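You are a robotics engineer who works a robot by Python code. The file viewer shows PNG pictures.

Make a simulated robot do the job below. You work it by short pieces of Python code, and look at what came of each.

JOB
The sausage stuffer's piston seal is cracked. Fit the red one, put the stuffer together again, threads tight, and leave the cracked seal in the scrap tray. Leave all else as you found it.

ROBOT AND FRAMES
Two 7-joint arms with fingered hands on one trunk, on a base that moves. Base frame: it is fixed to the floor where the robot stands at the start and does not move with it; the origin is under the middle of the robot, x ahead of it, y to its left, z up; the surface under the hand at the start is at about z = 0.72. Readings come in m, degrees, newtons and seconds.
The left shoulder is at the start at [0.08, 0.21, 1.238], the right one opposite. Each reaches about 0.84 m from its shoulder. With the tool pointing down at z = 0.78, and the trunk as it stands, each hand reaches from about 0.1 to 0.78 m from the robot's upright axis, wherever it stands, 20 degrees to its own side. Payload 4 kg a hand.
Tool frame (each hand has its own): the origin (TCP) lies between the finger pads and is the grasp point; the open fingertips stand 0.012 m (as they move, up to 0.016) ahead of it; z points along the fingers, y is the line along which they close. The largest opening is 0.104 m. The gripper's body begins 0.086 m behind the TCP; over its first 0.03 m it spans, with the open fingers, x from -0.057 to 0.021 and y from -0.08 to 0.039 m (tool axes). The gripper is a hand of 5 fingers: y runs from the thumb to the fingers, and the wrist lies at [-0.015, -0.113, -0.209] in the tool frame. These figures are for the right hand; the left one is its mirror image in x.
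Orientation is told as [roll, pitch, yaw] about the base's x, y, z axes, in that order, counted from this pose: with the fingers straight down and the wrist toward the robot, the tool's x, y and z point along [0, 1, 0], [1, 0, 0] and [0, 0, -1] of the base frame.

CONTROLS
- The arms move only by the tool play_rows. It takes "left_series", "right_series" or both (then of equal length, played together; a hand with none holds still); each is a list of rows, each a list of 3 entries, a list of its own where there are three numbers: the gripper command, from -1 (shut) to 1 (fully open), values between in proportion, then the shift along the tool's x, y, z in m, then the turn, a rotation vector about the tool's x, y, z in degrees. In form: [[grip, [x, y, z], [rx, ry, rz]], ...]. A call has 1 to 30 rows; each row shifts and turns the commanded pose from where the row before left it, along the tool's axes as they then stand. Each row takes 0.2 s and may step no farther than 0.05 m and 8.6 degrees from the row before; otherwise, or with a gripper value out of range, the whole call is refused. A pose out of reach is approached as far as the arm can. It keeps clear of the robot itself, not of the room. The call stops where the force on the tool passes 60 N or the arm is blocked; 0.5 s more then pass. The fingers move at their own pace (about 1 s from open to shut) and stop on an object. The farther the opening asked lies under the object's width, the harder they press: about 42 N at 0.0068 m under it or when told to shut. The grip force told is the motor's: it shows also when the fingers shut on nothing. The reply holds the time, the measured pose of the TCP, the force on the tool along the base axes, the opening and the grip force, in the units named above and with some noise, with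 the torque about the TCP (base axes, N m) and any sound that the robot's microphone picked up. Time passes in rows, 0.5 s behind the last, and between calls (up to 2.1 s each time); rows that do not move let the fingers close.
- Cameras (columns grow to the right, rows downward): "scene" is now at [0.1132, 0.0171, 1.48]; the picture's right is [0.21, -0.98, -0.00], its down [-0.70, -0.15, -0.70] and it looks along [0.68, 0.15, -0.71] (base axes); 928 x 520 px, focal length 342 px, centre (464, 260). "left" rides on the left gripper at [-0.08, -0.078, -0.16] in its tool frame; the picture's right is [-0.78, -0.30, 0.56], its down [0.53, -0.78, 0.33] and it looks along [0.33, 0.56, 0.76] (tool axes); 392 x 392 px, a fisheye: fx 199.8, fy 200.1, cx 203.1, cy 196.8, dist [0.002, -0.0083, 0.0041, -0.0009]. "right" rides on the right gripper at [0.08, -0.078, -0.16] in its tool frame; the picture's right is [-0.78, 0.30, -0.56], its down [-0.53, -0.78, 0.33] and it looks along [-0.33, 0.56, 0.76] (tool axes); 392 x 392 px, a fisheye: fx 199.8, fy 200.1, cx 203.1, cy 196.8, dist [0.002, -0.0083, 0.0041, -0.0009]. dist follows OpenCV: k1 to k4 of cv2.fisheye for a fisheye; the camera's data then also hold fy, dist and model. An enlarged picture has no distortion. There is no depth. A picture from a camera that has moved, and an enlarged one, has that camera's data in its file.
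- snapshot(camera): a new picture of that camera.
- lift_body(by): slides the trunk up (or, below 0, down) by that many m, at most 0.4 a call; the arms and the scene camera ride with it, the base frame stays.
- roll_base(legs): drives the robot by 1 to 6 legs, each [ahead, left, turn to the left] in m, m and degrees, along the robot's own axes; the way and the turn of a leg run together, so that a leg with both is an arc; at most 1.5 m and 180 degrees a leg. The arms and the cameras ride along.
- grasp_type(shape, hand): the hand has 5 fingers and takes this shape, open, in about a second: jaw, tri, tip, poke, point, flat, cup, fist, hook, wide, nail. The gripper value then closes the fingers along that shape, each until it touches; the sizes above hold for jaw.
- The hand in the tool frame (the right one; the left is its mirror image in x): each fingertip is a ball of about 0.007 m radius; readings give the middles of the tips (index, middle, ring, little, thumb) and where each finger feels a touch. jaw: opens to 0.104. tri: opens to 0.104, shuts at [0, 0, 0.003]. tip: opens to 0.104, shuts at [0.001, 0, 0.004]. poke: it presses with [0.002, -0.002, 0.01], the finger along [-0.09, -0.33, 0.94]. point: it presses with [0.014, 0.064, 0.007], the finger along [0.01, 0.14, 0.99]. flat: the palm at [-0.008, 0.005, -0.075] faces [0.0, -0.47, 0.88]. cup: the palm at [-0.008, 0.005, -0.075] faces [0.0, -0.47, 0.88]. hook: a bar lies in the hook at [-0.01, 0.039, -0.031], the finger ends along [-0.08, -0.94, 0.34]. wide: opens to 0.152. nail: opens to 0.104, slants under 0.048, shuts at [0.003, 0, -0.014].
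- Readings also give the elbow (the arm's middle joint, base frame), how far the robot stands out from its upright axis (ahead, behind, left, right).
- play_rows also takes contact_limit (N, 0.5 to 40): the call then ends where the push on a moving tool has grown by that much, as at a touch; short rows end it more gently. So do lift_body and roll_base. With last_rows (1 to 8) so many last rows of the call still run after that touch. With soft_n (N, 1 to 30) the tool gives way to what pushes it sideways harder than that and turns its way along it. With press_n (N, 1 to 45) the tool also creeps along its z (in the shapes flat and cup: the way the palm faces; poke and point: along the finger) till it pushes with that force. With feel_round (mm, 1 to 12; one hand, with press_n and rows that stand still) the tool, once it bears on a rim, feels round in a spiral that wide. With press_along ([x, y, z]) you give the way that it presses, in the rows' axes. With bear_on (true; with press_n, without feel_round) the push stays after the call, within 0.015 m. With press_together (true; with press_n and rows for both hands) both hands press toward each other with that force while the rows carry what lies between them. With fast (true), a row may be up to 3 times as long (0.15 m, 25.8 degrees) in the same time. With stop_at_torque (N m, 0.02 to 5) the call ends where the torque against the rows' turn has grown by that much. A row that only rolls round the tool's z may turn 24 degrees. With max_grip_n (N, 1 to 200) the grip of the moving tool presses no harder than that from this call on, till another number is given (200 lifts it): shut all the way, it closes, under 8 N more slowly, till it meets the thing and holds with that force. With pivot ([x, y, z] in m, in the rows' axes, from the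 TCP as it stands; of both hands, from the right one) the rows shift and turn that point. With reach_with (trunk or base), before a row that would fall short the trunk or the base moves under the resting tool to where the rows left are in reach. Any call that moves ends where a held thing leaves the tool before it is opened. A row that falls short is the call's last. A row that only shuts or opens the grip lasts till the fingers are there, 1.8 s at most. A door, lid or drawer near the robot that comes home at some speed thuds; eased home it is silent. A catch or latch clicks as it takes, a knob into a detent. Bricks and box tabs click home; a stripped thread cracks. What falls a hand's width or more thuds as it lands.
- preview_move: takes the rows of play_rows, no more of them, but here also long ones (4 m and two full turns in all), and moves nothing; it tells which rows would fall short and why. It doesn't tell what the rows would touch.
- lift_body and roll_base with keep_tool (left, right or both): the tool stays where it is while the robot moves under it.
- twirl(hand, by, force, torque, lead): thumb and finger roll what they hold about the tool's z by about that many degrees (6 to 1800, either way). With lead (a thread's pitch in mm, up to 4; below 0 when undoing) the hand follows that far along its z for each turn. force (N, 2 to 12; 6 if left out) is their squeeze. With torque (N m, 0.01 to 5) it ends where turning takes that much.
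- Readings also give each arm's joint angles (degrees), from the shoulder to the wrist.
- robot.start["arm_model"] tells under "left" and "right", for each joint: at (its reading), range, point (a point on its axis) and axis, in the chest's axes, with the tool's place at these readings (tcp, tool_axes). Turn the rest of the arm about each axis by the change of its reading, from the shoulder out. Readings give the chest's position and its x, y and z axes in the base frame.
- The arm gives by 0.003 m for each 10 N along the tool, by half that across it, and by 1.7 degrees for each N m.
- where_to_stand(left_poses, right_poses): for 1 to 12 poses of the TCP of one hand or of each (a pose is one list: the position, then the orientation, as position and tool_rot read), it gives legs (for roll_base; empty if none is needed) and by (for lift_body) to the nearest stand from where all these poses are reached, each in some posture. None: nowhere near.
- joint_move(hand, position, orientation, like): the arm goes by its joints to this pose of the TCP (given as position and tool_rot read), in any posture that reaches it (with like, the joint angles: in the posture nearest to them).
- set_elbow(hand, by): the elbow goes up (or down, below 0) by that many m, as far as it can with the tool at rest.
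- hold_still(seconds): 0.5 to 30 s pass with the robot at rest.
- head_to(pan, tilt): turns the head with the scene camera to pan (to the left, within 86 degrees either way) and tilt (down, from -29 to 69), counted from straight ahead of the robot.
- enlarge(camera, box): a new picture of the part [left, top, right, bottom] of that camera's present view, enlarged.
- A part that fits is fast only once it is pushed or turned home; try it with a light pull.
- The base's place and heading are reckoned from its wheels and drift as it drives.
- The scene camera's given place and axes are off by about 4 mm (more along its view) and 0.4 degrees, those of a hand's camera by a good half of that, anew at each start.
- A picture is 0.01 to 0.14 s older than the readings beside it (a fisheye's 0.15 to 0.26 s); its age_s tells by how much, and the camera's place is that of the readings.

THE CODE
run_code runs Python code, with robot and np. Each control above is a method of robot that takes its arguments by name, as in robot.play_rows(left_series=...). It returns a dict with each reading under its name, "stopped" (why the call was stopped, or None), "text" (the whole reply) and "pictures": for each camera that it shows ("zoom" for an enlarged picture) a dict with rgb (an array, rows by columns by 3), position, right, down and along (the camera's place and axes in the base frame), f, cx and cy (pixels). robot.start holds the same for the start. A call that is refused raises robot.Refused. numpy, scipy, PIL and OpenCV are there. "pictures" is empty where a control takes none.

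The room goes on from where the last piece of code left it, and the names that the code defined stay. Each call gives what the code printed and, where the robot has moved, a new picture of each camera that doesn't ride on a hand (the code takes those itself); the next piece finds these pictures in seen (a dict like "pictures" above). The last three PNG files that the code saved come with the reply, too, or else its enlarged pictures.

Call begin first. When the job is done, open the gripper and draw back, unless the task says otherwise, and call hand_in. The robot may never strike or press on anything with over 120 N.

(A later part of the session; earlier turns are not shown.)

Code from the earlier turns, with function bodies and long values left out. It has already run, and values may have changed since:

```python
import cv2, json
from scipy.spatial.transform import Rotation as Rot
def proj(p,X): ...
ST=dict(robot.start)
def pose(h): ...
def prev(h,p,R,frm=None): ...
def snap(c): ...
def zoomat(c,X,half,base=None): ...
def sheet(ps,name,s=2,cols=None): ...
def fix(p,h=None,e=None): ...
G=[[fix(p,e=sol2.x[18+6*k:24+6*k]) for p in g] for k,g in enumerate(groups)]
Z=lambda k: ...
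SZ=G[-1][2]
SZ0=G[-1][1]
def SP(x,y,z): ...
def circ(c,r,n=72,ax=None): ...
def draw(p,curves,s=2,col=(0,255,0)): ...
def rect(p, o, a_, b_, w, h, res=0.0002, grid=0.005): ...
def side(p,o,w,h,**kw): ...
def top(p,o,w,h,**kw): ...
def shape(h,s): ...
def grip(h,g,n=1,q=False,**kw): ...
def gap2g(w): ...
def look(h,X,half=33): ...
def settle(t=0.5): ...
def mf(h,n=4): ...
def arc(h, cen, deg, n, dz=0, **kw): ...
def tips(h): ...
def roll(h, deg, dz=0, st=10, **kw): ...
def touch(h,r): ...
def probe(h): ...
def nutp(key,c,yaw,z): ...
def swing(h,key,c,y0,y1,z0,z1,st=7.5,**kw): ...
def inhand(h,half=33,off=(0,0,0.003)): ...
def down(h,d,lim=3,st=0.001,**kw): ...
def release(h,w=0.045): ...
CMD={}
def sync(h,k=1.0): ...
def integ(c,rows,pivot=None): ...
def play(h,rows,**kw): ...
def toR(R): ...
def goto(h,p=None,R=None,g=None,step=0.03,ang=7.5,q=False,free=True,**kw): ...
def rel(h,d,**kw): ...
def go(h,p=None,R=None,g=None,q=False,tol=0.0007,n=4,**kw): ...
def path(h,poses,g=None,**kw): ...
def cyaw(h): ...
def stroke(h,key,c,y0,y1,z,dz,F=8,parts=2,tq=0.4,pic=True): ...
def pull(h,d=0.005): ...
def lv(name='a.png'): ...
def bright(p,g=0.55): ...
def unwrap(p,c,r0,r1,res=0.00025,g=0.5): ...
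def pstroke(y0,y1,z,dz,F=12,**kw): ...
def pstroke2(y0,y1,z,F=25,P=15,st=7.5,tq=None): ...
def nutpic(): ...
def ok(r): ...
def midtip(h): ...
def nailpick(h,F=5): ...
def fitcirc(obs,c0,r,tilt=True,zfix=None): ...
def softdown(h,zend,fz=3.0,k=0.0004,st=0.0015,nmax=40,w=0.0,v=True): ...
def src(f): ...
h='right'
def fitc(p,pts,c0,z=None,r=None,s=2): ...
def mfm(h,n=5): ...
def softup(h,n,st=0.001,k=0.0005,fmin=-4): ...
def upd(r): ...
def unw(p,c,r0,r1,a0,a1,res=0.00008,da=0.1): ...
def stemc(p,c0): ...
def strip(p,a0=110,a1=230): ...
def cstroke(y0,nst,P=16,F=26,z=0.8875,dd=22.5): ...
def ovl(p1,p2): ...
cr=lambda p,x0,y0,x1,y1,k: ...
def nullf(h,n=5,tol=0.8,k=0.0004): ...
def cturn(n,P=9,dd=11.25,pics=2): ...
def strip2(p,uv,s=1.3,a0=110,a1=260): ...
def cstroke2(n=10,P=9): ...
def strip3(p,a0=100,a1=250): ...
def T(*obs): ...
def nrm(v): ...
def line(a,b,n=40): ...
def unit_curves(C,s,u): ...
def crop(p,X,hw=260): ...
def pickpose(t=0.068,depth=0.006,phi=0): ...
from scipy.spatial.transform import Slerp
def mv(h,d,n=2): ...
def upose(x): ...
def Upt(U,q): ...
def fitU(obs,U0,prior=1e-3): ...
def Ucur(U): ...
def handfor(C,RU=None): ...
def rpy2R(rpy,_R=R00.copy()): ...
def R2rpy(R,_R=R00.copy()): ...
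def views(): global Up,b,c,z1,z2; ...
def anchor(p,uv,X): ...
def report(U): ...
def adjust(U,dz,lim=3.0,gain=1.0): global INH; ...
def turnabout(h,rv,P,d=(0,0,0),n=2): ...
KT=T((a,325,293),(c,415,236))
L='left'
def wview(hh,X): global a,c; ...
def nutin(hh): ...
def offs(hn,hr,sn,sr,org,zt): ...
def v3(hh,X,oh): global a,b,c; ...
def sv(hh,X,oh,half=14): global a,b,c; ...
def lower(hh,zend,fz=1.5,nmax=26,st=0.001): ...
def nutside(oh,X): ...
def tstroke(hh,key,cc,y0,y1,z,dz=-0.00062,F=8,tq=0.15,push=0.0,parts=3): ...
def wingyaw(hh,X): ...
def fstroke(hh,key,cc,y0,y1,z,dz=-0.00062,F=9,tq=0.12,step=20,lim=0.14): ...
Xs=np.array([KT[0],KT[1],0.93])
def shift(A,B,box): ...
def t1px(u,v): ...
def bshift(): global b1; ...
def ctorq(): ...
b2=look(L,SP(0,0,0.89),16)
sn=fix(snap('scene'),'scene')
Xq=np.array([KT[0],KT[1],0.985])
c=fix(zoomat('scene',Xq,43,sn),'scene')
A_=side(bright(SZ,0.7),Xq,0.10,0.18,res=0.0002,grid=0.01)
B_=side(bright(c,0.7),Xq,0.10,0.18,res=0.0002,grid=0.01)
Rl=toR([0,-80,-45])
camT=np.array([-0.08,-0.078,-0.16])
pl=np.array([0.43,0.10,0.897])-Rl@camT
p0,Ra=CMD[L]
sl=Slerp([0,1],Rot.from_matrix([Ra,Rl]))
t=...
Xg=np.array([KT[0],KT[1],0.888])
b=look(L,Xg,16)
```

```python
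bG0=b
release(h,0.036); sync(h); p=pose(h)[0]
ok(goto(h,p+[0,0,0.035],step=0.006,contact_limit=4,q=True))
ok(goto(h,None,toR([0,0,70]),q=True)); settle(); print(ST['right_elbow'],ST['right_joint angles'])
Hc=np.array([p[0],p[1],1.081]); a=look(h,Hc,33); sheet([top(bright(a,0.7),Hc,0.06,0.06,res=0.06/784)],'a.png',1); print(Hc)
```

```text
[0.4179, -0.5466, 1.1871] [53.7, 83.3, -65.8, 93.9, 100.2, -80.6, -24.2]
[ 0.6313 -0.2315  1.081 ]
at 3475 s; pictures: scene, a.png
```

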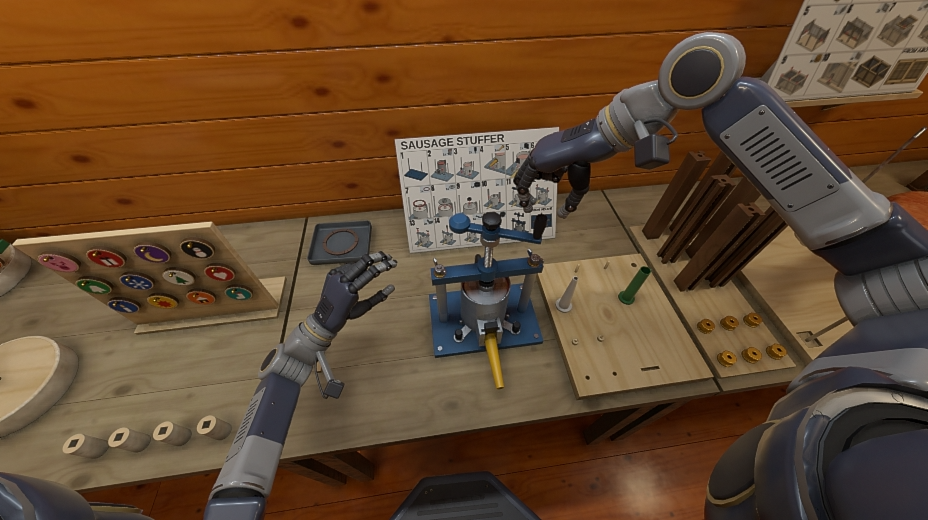

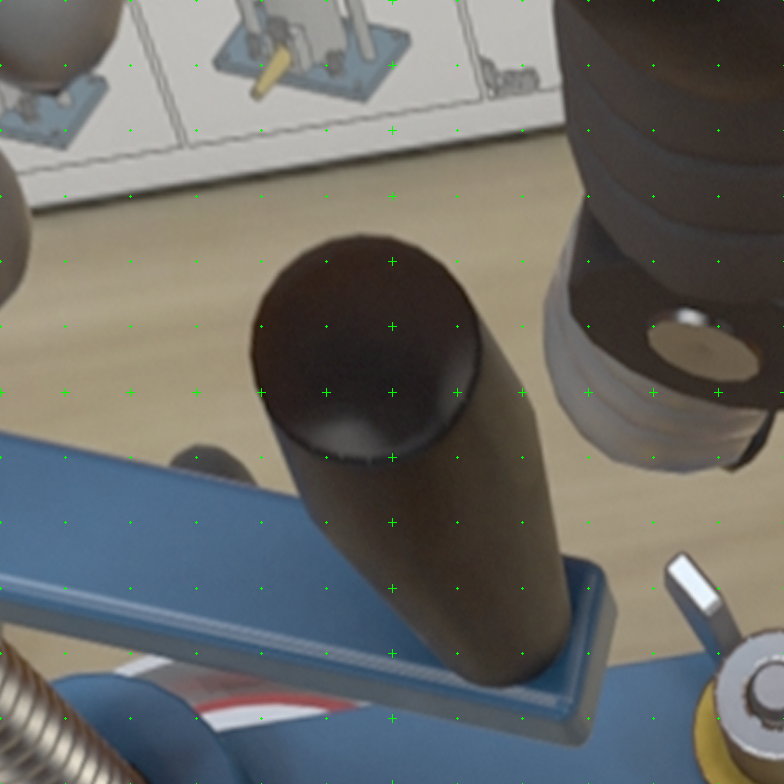

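```python
HH=np.array([0.6343,-0.2296,1.081])
go(h,HH+[0,0,0.012],toR([0,0,70]),step=0.006,n=1,contact_limit=4,q=True)
r=goto(h,[HH[0],HH[1],1.066],toR([0,0,70]),step=0.004,contact_limit=3); ok(r)
sync(h); grip(h,-1,n=4,max_grip_n=8,q=True); print(nullf(h),ST['right_touch'])
ctorq(); ims=[]
def gapv():
    b=look(L,Xg,16); return side(bright(b,0.5),Xg+[0,0,0.002],0.04,0.03,res=0.04/600,grid=0.005)
ims.append(gapv())
for i in range(8):
    sync(h,0.5); r=arc(h,KT,-10,4,dz=-0.00007,contact_limit=6); tq,rad,u=ctorq()
    if i%2==1: ims.append(gapv())
    if r['stopped'] or tq>0.24: print(r['stopped']); break
    if abs(rad)>1.5: mv(h,np.clip(0.0003*rad,-0.001,0.001)*u,1)
ims.append(gapv()); sheet(ims,'a.png',1,3)
print(ST['right_elbow'],ST['right_joint angles'],ST['right_tool_rot'])
```

```text
right t 3479.2 p [0.6348, -0.2304, 1.0658] rot [0.1, 0.4, 69.8] F [-0.3, -0.2, 0.0] M [-0.01, 0.06, 0.01] gap 0.0331 gf 0.0 stop: None
[-0.62 -0.39  0.  ] [[0.0056, 0.0106, 0.0038], [-0.0058, 0.0093, 0.0026], None, None, [0.0002, -0.0097, 0.0036]]
  ang -101.5 r 0.0798 z 1.0658 [-0.1 -0.2  0.1] Mz -0.010 torque -0.018 radial 0.2
  ang -111.8 r 0.0797 z 1.0666 [ 0.8 -0.2 -0.1] Mz -0.007 torque 0.057 radial -0.2
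  ang -121.8 r 0.0798 z 1.0649 [ 0.9 -0.1  1.1] Mz 0.017 torque 0.080 radial -0.4
  ang -132.2 r 0.0782 z 1.0659 [ 1.2 -1.  -0. ] Mz -0.007 torque 0.111 radial -0.0
  ang -141.5 r 0.0807 z 1.0658 [0.7 0.7 0. ] Mz 0.010 torque -0.001 radial -1.0
  ang -151.9 r 0.0787 z 1.0663 [ 0.2 -0.4 -0. ] Mz 0.030 torque 0.066 radial 0.0
  ang -162.2 r 0.0789 z 1.0649 [-0.  -0.3 -0. ] Mz -0.003 torque 0.016 radial 0.1
  ang -171.1 r 0.0799 z 1.0650 [ 1.1 -0.9 -0. ] Mz 0.010 torque 0.096 radial -1.0
  ang 178.7 r 0.0801 z 1.0666 [-0.  -0.1 -0.2] Mz 0.027 torque 0.034 radial 0.0
[0.5034, -0.4405, 1.2661] [27.9, 97.6, -83.1, 116.5, 63.6, -101.1, 100.5] [0.0, 0.2, -9.8]
at 3506 s; pictures: scene, a.png
```

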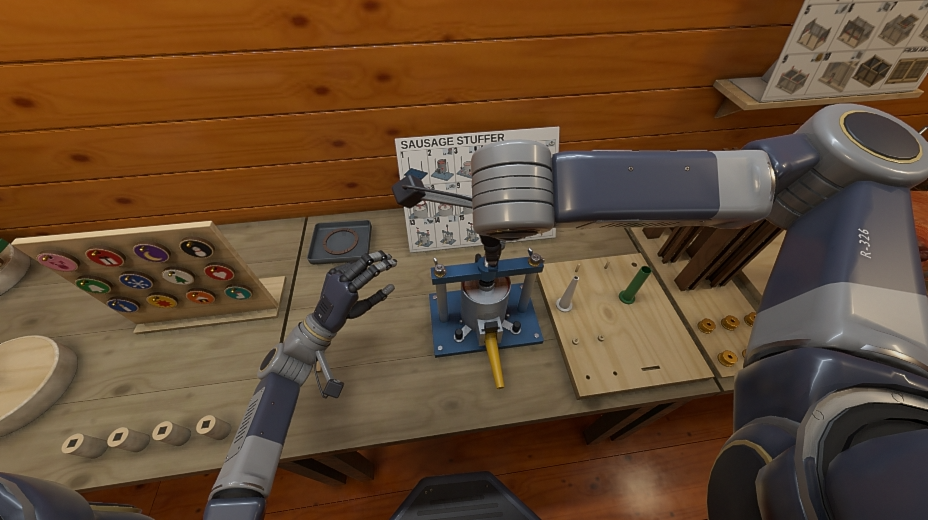

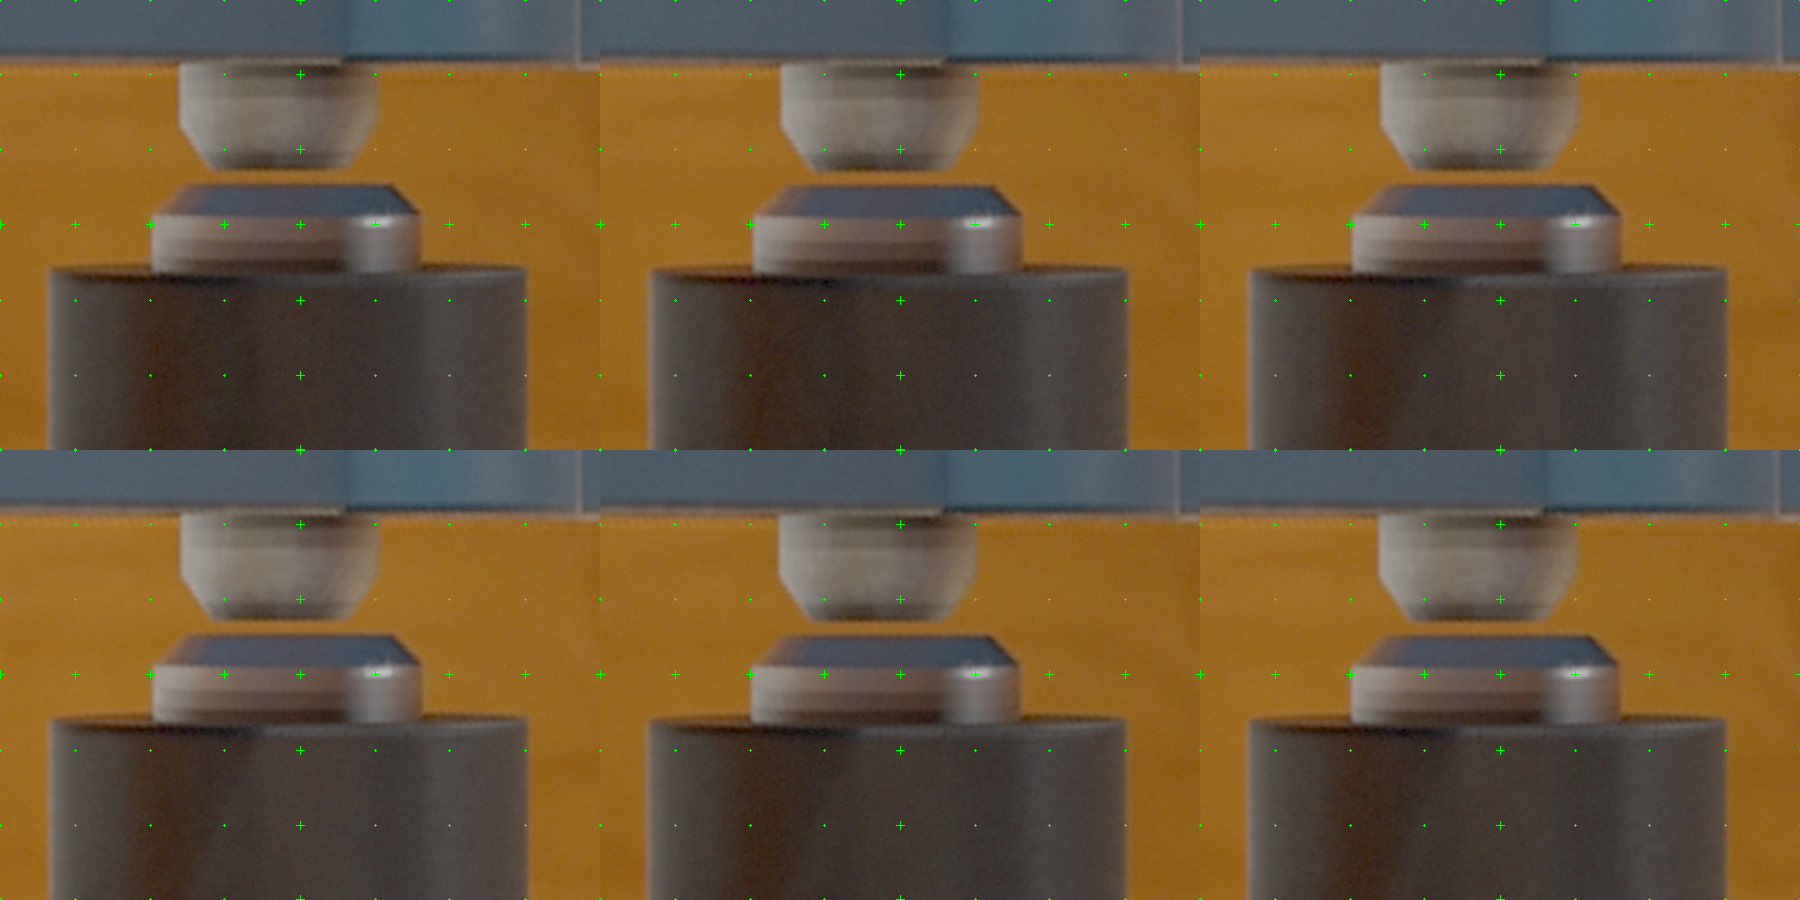

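```python
ims=[gapv()]
for i in range(10):
    sync(h,0.5); r=arc(h,KT,10,4,contact_limit=6); tq,rad,u=ctorq()
    if i%2==1: ims.append(gapv())
    if r['stopped']: print(r['stopped']); break
    if abs(rad)>1.5: mv(h,np.clip(0.0003*rad,-0.001,0.001)*u,1)
sheet(ims,'a.png',1,3)
def prof(im):
    g=im['rgb'][:,255:295].astype(float); s=(g[...,0]-g[...,2]).mean(1); ys=np.arange(140,215); w=np.clip((s[ys]-s[140:150].mean())/(s[ys].max()-s[140:150].mean()),0,1)
    i0=np.argmax(w>0.5); y0=ys[i0-1]+(0.5-w[i0-1])/(w[i0]-w[i0-1])
    g2=im['rgb'][:,60:140].astype(float); s2=(g2[...,0]-g2[...,2]).mean(1)[40:90]; w2=(s2-s2[:5].mean())/(s2[-5:].mean()-s2[:5].mean()); j=np.argmax(w2>0.5); y1=40+j-1+(0.5-w2[j-1])/(w2[j]-w2[j-1])
    return round((y0-y1)*0.04/600*1000,2)
print([prof(i) for i in ims]); print(ST['right_elbow'],ST['right_joint angles'],ST['right_tool_rot'])
```

```text
ang -171.9 r 0.0799 z 1.0654 [0.2 0.3 0.1] Mz 0.020 torque -0.001 radial -0.2
  ang -162.4 r 0.0785 z 1.0673 [ 1.   1.6 -0.5] Mz -0.020 torque -0.120 radial -1.4
  ang -152.7 r 0.0797 z 1.0663 [1.2 1.  0.6] Mz 0.007 torque -0.021 radial -1.5
  ang -142.5 r 0.0785 z 1.0661 [-0.3  0.7  0. ] Mz -0.003 torque -0.063 radial -0.2
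  ang -133.0 r 0.0795 z 1.0655 [-0.5  1.3  0.2] Mz 0.003 torque -0.101 radial -0.6
  ang -121.8 r 0.0797 z 1.0648 [-0.2  1.5  0.4] Mz -0.010 torque -0.086 radial -1.1
  ang -111.1 r 0.0793 z 1.0655 [-1.1  0.9 -0.4] Mz 0.013 torque -0.095 radial -0.4
  ang -101.9 r 0.0790 z 1.0648 [ 0.2  0.9 -0.1] Mz 0.000 torque -0.001 radial -0.9
  ang -92.5 r 0.0782 z 1.0653 [-1.2  1.   0.3] Mz 0.020 torque -0.076 radial -1.0
  ang -82.9 r 0.0783 z 1.0655 [-0.6 -0.6 -0.2] Mz 0.007 torque -0.048 radial 0.5
[np.float64(7.11), np.float64(7.08), np.float64(7.08), np.float64(7.07), np.float64(7.08), np.float64(7.07)]
[0.4466, -0.5174, 1.1809] [46.2, 83.0, -70.4, 77.3, 108.3, -85.2, -52.4] [0.0, 0.1, 89.9]
at 3536 s; pictures: scene, a.png
```

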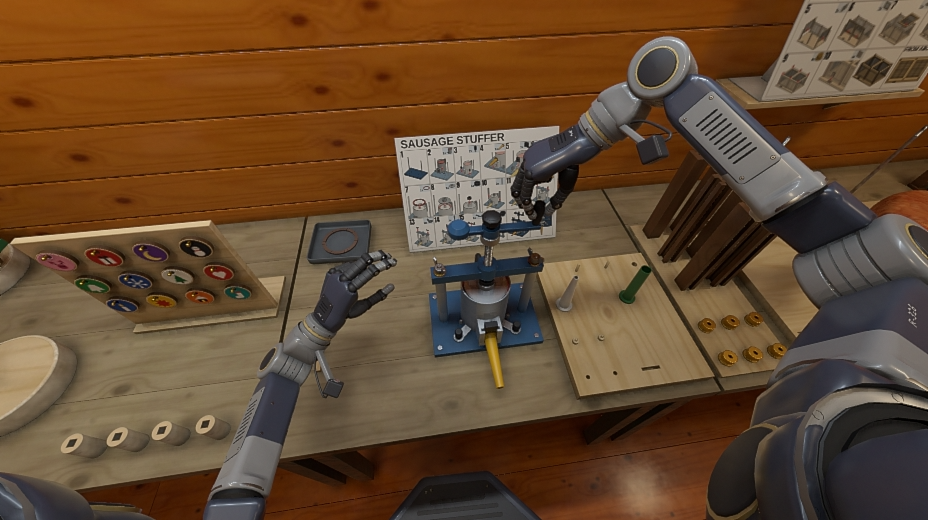

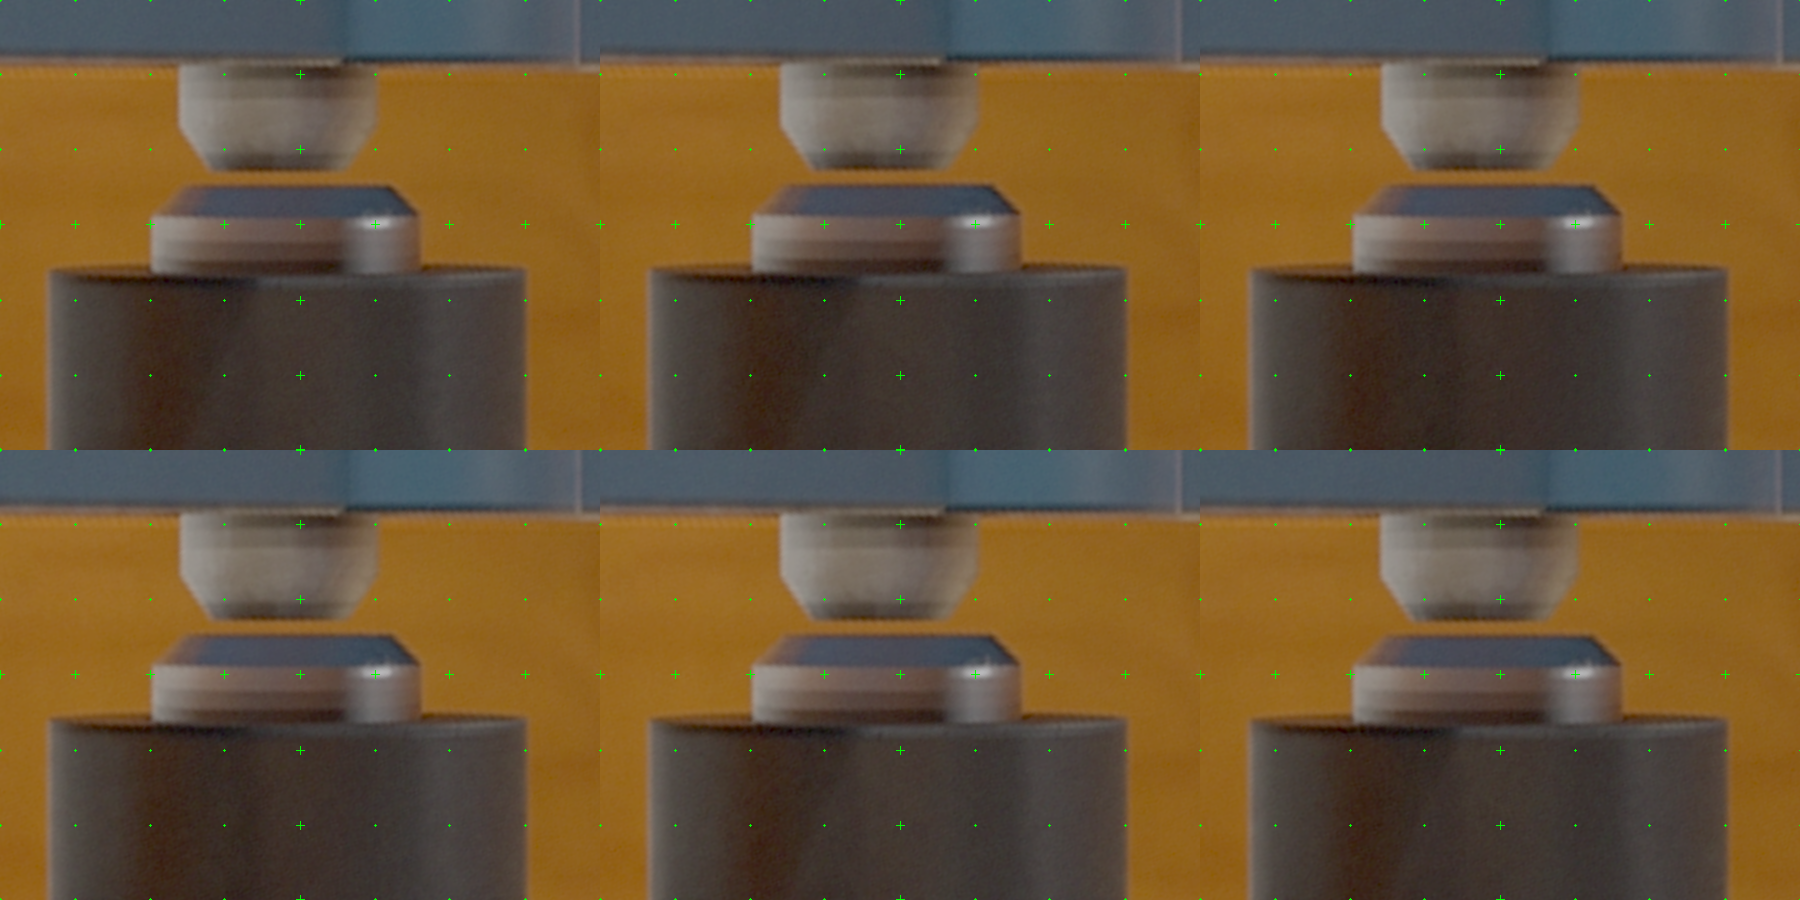

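```python
def orbit(deg,n,**kw):
    p=CMD[h][0]; d=pose(h)[0][:2]-KT[:2]; r_=0.0795; a0=np.arctan2(d[1],d[0]); off=p[:2]-pose(h)[0][:2]
    r_=np.linalg.norm(d)
    ps=[(np.r_[KT[:2]+off+r_*np.array([np.cos(a0+np.radians(deg)*k/n),np.sin(a0+np.radians(deg)*k/n)]),p[2]],CMD[h][1]) for k in range(1,n+1)]
    return path(h,ps,**kw)
grip(h,-1,n=3,max_grip_n=4,q=True)
ims=[gapv()]
for i in range(5):
    sync(h,0.5); r=orbit(12,4,contact_limit=6); tq,rad,u=ctorq()
    ims.append(gapv())
    if r['stopped']: print(r['stopped']); break
    if abs(rad)>1.5: mv(h,np.clip(0.0003*rad,-0.001,0.001)*u,1)
sheet(ims,'a.png',1,3)
print([prof(i) for i in ims]); print(ST['right_elbow'],ST['right_joint angles'],ST['right_tool_rot'])
```

```text
ang -71.1 r 0.0801 z 1.0653 [-0.8  0.4  0.3] Mz 0.027 torque -0.025 radial -0.6
  ang -59.4 r 0.0795 z 1.0655 [-0.8 -0.5  0. ] Mz 0.043 torque -0.027 radial 0.0
  ang -47.7 r 0.0801 z 1.0663 [-0.7 -0.   0. ] Mz 0.013 torque -0.030 radial -0.5
  ang -35.0 r 0.0798 z 1.0650 [-1.7 -0.4 -0.2] Mz 0.017 torque -0.091 radial -1.1
  ang -22.5 r 0.0798 z 1.0646 [-0.5 -1.1  0.1] Mz 0.057 torque -0.040 radial -0.0
[np.float64(7.1), np.float64(7.1), np.float64(7.11), np.float64(7.07), np.float64(7.1), np.float64(7.09)]
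[0.4949, -0.4588, 1.2018] [31.4, 86.7, -71.3, 57.8, 108.4, -84.1, -57.4] [0.1, 0.2, 89.8]
at 3552 s; pictures: scene, a.png
```

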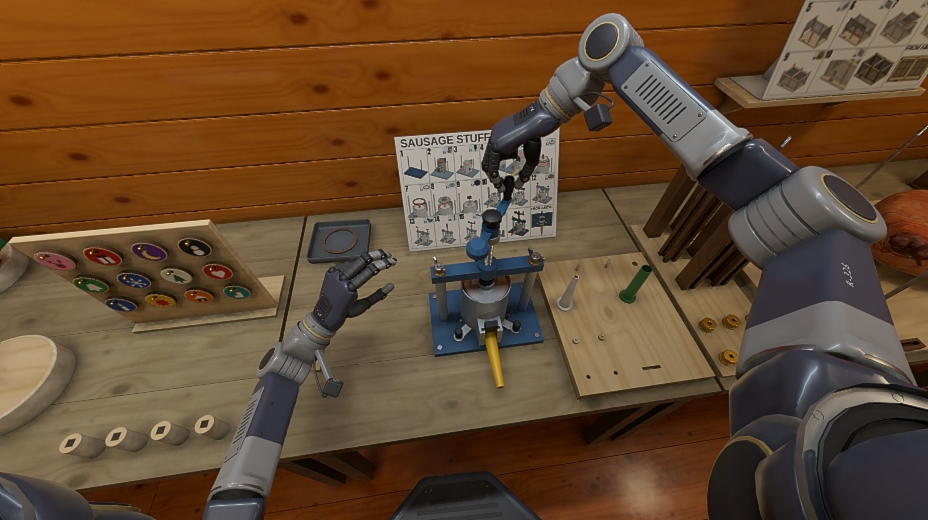

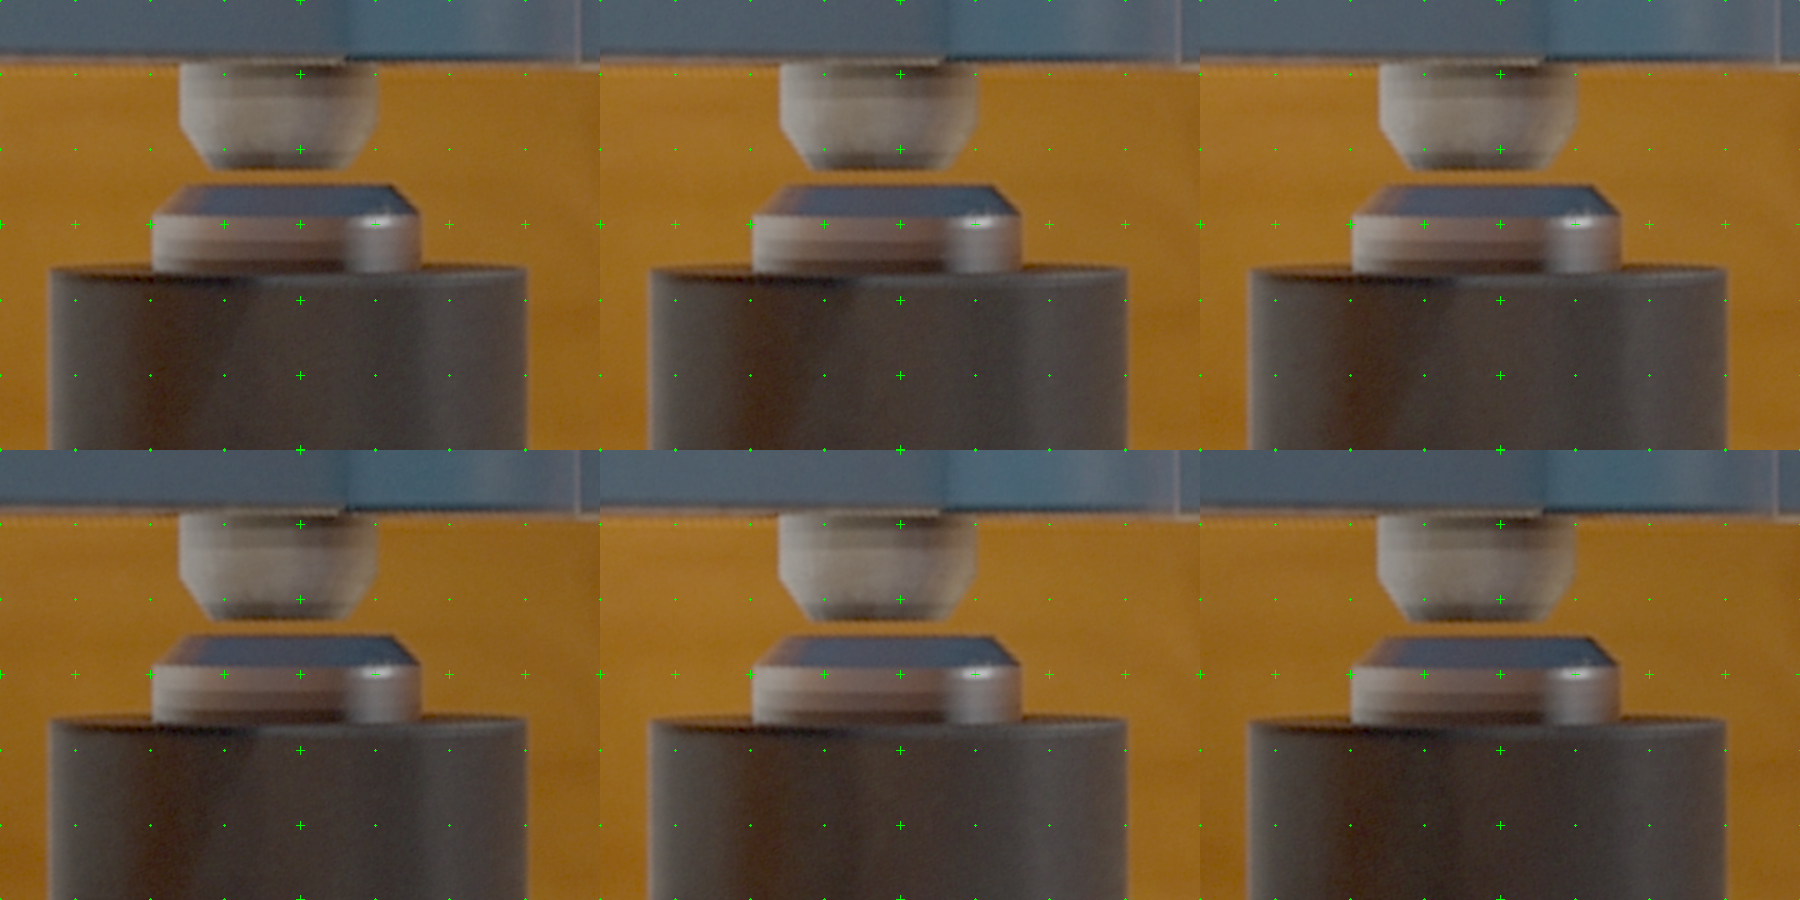

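```python
for dg in (-20,-20,-19):
    sync(h,0.5); r=orbit(dg,6,contact_limit=6); tq,rad,u=ctorq()
    if abs(rad)>1.5: mv(h,np.clip(0.0003*rad,-0.001,0.001)*u,1)
release(h,0.036); sync(h); p=pose(h)[0]
ok(goto(h,p+[0,0,0.04],step=0.006,contact_limit=4,q=True))
ok(goto(h,[0.66,-0.30,1.14],toR([0,0,70]),q=True)); settle()
sn=fix(snap('scene'),'scene'); Xq=np.array([KT[0],KT[1],1.01]); c=fix(zoomat('scene',Xq,50,sn),'scene')
Xk2=np.array([KT[0],KT[1],1.052])
A_=top(bright(SZ0,0.7),Xk2,0.22,0.12,res=0.00025,grid=0); B_=top(bright(c,0.7),Xk2,0.22,0.12,res=0.00025,grid=0)
kn=look(h,Xk2,40)
C_1=top(bright(Z(6),0.6),Xk2,0.22,0.12,res=0.00025,grid=0); D_=top(bright(kn,0.6),Xk2,0.22,0.12,res=0.00025,grid=0)
sheet([A_,B_,C_1,D_],'a.png',1,2); print(SZ0['position'],c['position'],kn['position'])
A2=side(bright(SZ,0.7),Xq,0.12,0.16,res=0.0002,grid=0); B2=side(bright(c,0.7),Xq,0.12,0.16,res=0.0002,grid=0); sheet([A2,B2,ovl(A2,B2)],'b.png',1,3)
```

```text
ang -42.9 r 0.0785 z 1.0655 [-1.   0.7  0.1] Mz -0.030 torque -0.045 radial -1.2
  ang -61.6 r 0.0786 z 1.0663 [-0.3  2.2 -0. ] Mz -0.010 torque 0.053 radial -2.1
  ang -81.6 r 0.0799 z 1.0664 [1.2 1.5 0.2] Mz -0.033 torque 0.075 radial -1.3
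[ 0.2377 -0.11    1.4693] [ 0.2383 -0.1103  1.462 ] [ 0.5594 -0.3477  1.2998]
at 3572 s; pictures: scene, a.png, b.png
```

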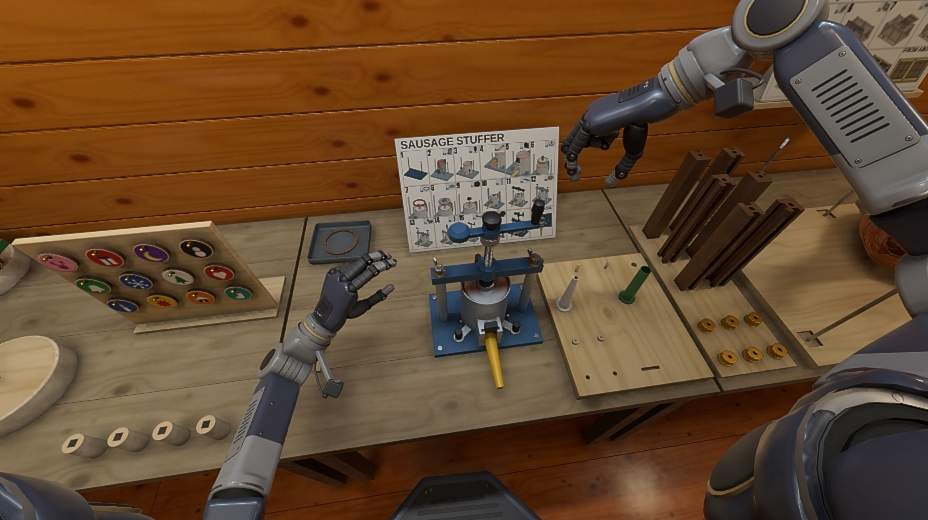

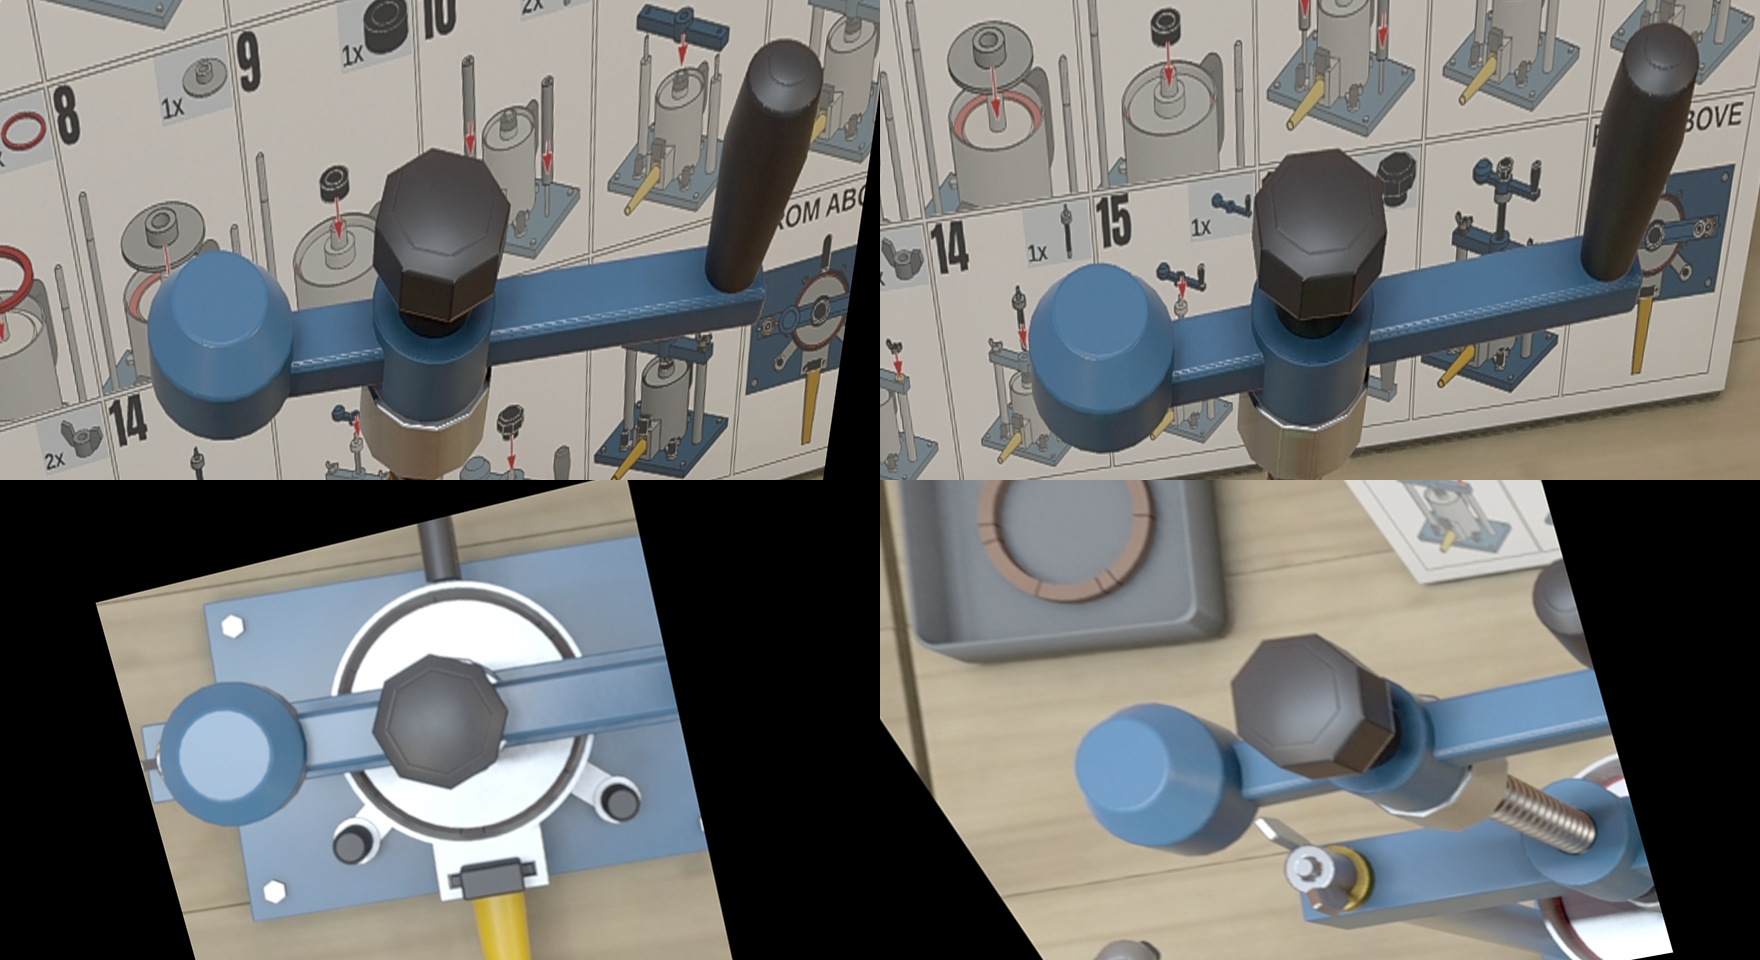

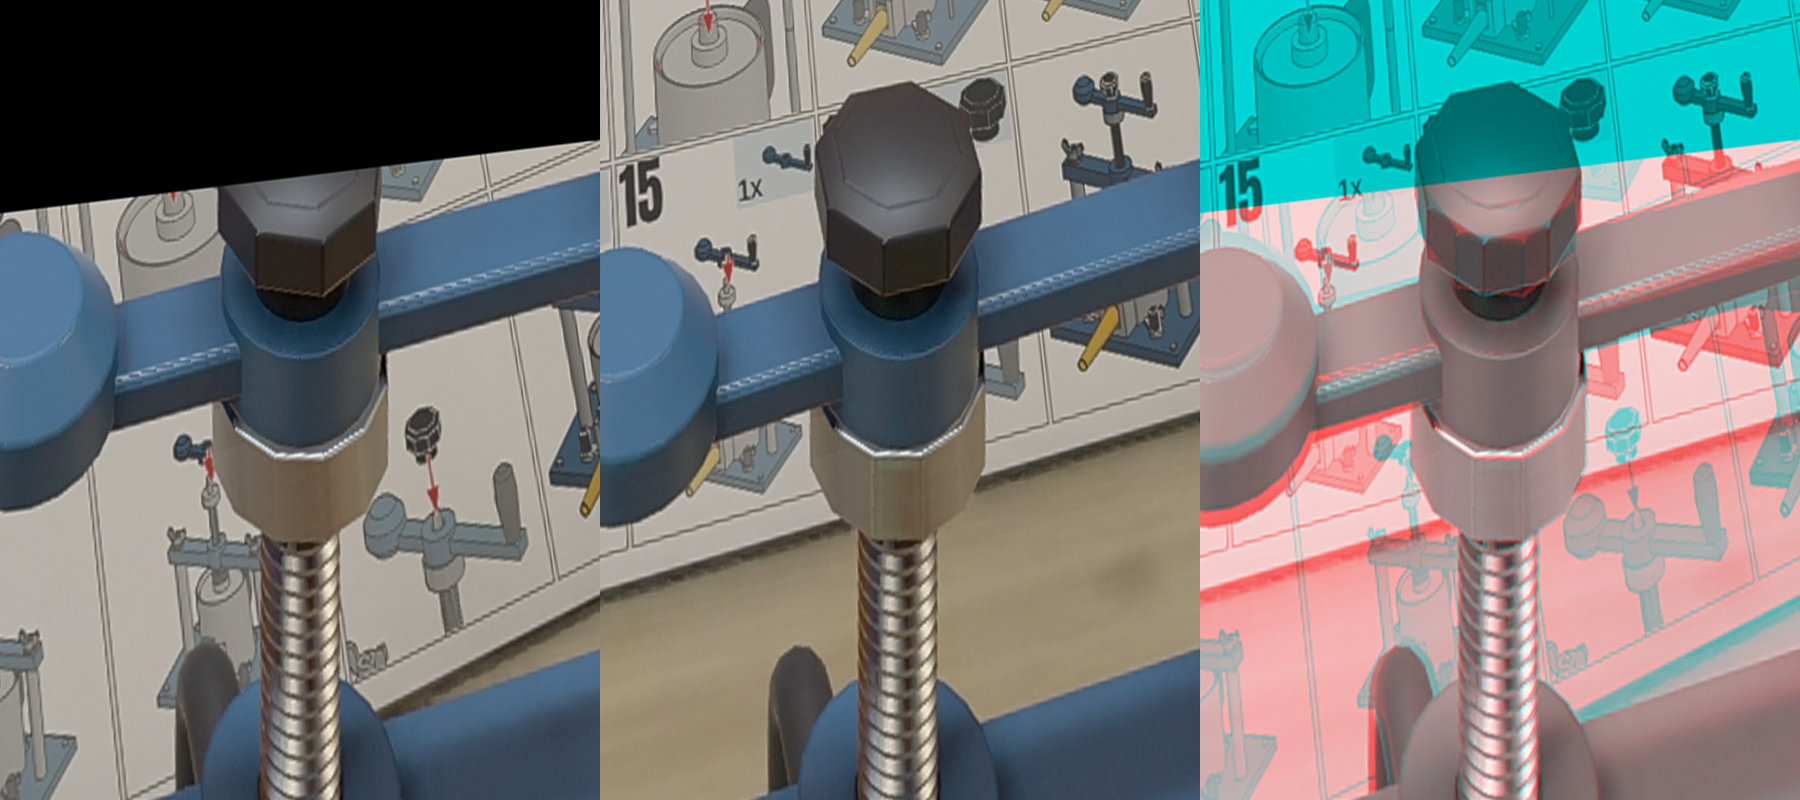

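```python
grip(h,gap2g(0.052),n=2,q=True,max_grip_n=8)
ok(goto(h,[KT[0],KT[1]-0.03,1.13],toR([0,0,40]),q=True,step=0.015))
go(h,[KT[0],KT[1],1.085],toR([0,0,40]),step=0.01,n=1,contact_limit=4); print(ST['right_elbow'],ST['right_joint angles'])
Xk2=np.array([KT[0],KT[1],1.053]); a=look(h,Xk2,40)
Xq=np.array([KT[0],KT[1],1.03]); b=look(L,Xq,24)
sheet([top(bright(a,0.6),Xk2,0.07,0.07,res=0.07/700),side(bright(b,0.6),Xq,0.09,0.09,res=0.09/700)],'a.png',1)
```

```text
right t 3579.0 p [0.6508, -0.1517, 1.0839] rot [0.2, 0.1, 40.0] F [0.1, 0.4, 0.3] M [-0.02, -0.03, 0.03] gap 0.0482 gf 0.2 stop: None
   err mm [ 0.2  0.5 -1.1] iters 1
[0.4548, -0.5134, 1.263] [44.0, 97.0, -81.7, 100.5, 83.0, -63.1, 26.4]
at 3579 s; pictures: scene, a.png
```

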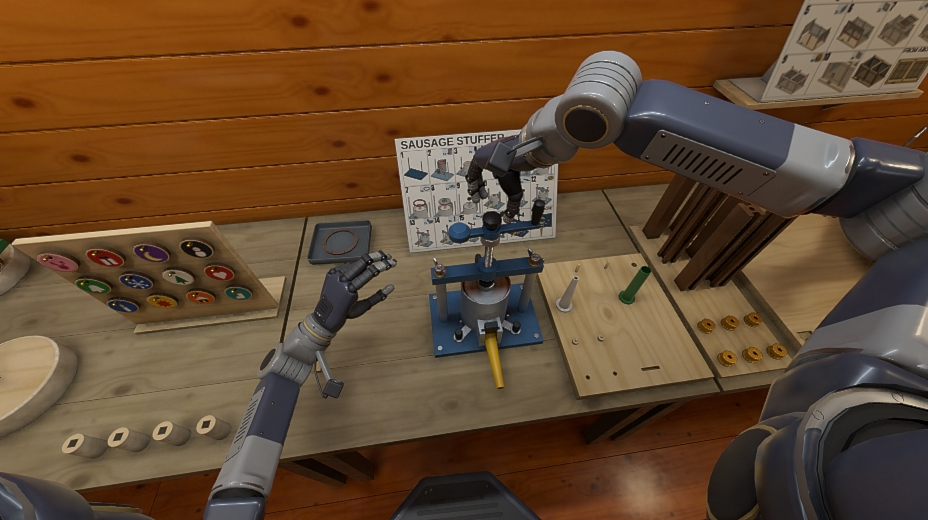

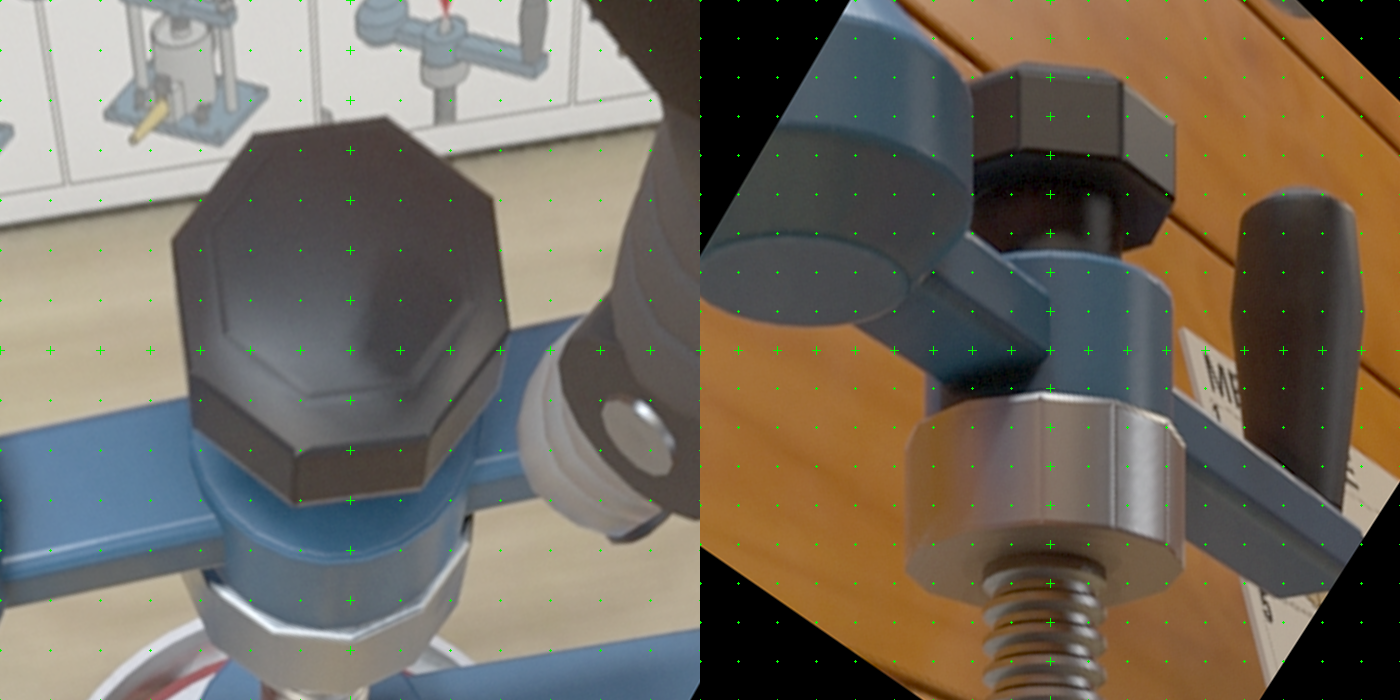

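```python
go(h,[KT[0]+0.0015,KT[1]+0.0015,1.075],toR([0,0,52]),step=0.006,n=1,contact_limit=4,q=True)
go(h,[KT[0]+0.0015,KT[1]+0.0015,1.0555],toR([0,0,52]),step=0.004,n=1,contact_limit=3)
m0=mfm(h,8)[1][2]; print(m0)
def kv(): return side(bright(look(L,Xq,24),0.6),Xq+[0,0,0.004],0.05,0.08,res=0.08/560,grid=0.01)
ims=[kv()]
grip(h,-1,n=1,max_grip_n=6,q=True); print(nullf(h)); grip(h,-1,n=3,max_grip_n=14,q=True); print(nullf(h),ST['right_touch']); ims.append(kv())
for i in range(8):
    r=roll(h,-5,st=2.5,stop_at_torque=0.15); m1=r['right_moment'][2]; f,m=mfm(h,3); print('  yaw',ST[h+'_tool_rot'][2],'gap',ST[h+'_finger_gap'],f,'Mz %.3f %.3f'%(m1-m0,m[2]-m0),r['stopped'])
    ims.append(kv())
    if r['stopped'] or (3*m[2]+m1)/4-m0>0.19: break
sheet(ims,'a.png',1,5)
```

```text
right t 3585.2 p [0.653, -0.15, 1.0559] rot [-0.1, 0.0, 51.9] F [0.1, -0.7, 0.2] M [0.01, -0.01, 0.01] gap 0.0482 gf 0.0 stop: None
   err mm [0.9 0.7 0.4] iters 1
0.005
[0.28 0.25 1.23]
[ 0.57 -0.32  1.05] [[0.0088, 0.0121, 0.0044], [-0.0055, 0.012, 0.0037], None, None, [0.0014, -0.0202, 0.0038]]
  yaw 47.3 gap 0.0243 [ 0.5  -0.13  1.87] Mz 0.075 0.062 None
  yaw 42.3 gap 0.023 [ 0.5  -0.37  0.07] Mz 0.035 0.012 None
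  yaw 37.2 gap 0.0233 [ 1.63 -1.73  1.73] Mz 0.065 0.065 None
  yaw 32.3 gap 0.0231 [ 0.33 -1.23  0.1 ] Mz 0.085 0.045 None
  yaw 27.2 gap 0.0231 [ 1.4 -1.7 -0.1] Mz 0.075 0.055 None
  yaw 22.4 gap 0.0231 [-0.03 -1.83  1.57] Mz 0.095 0.068 None
  yaw 17.0 gap 0.023 [-0.07 -2.43 -0.17] Mz 0.125 0.078 None
  yaw 12.3 gap 0.0237 [ 0.23 -3.2   0.23] Mz 0.125 0.108 None
at 3608 s; pictures: scene, a.png
```

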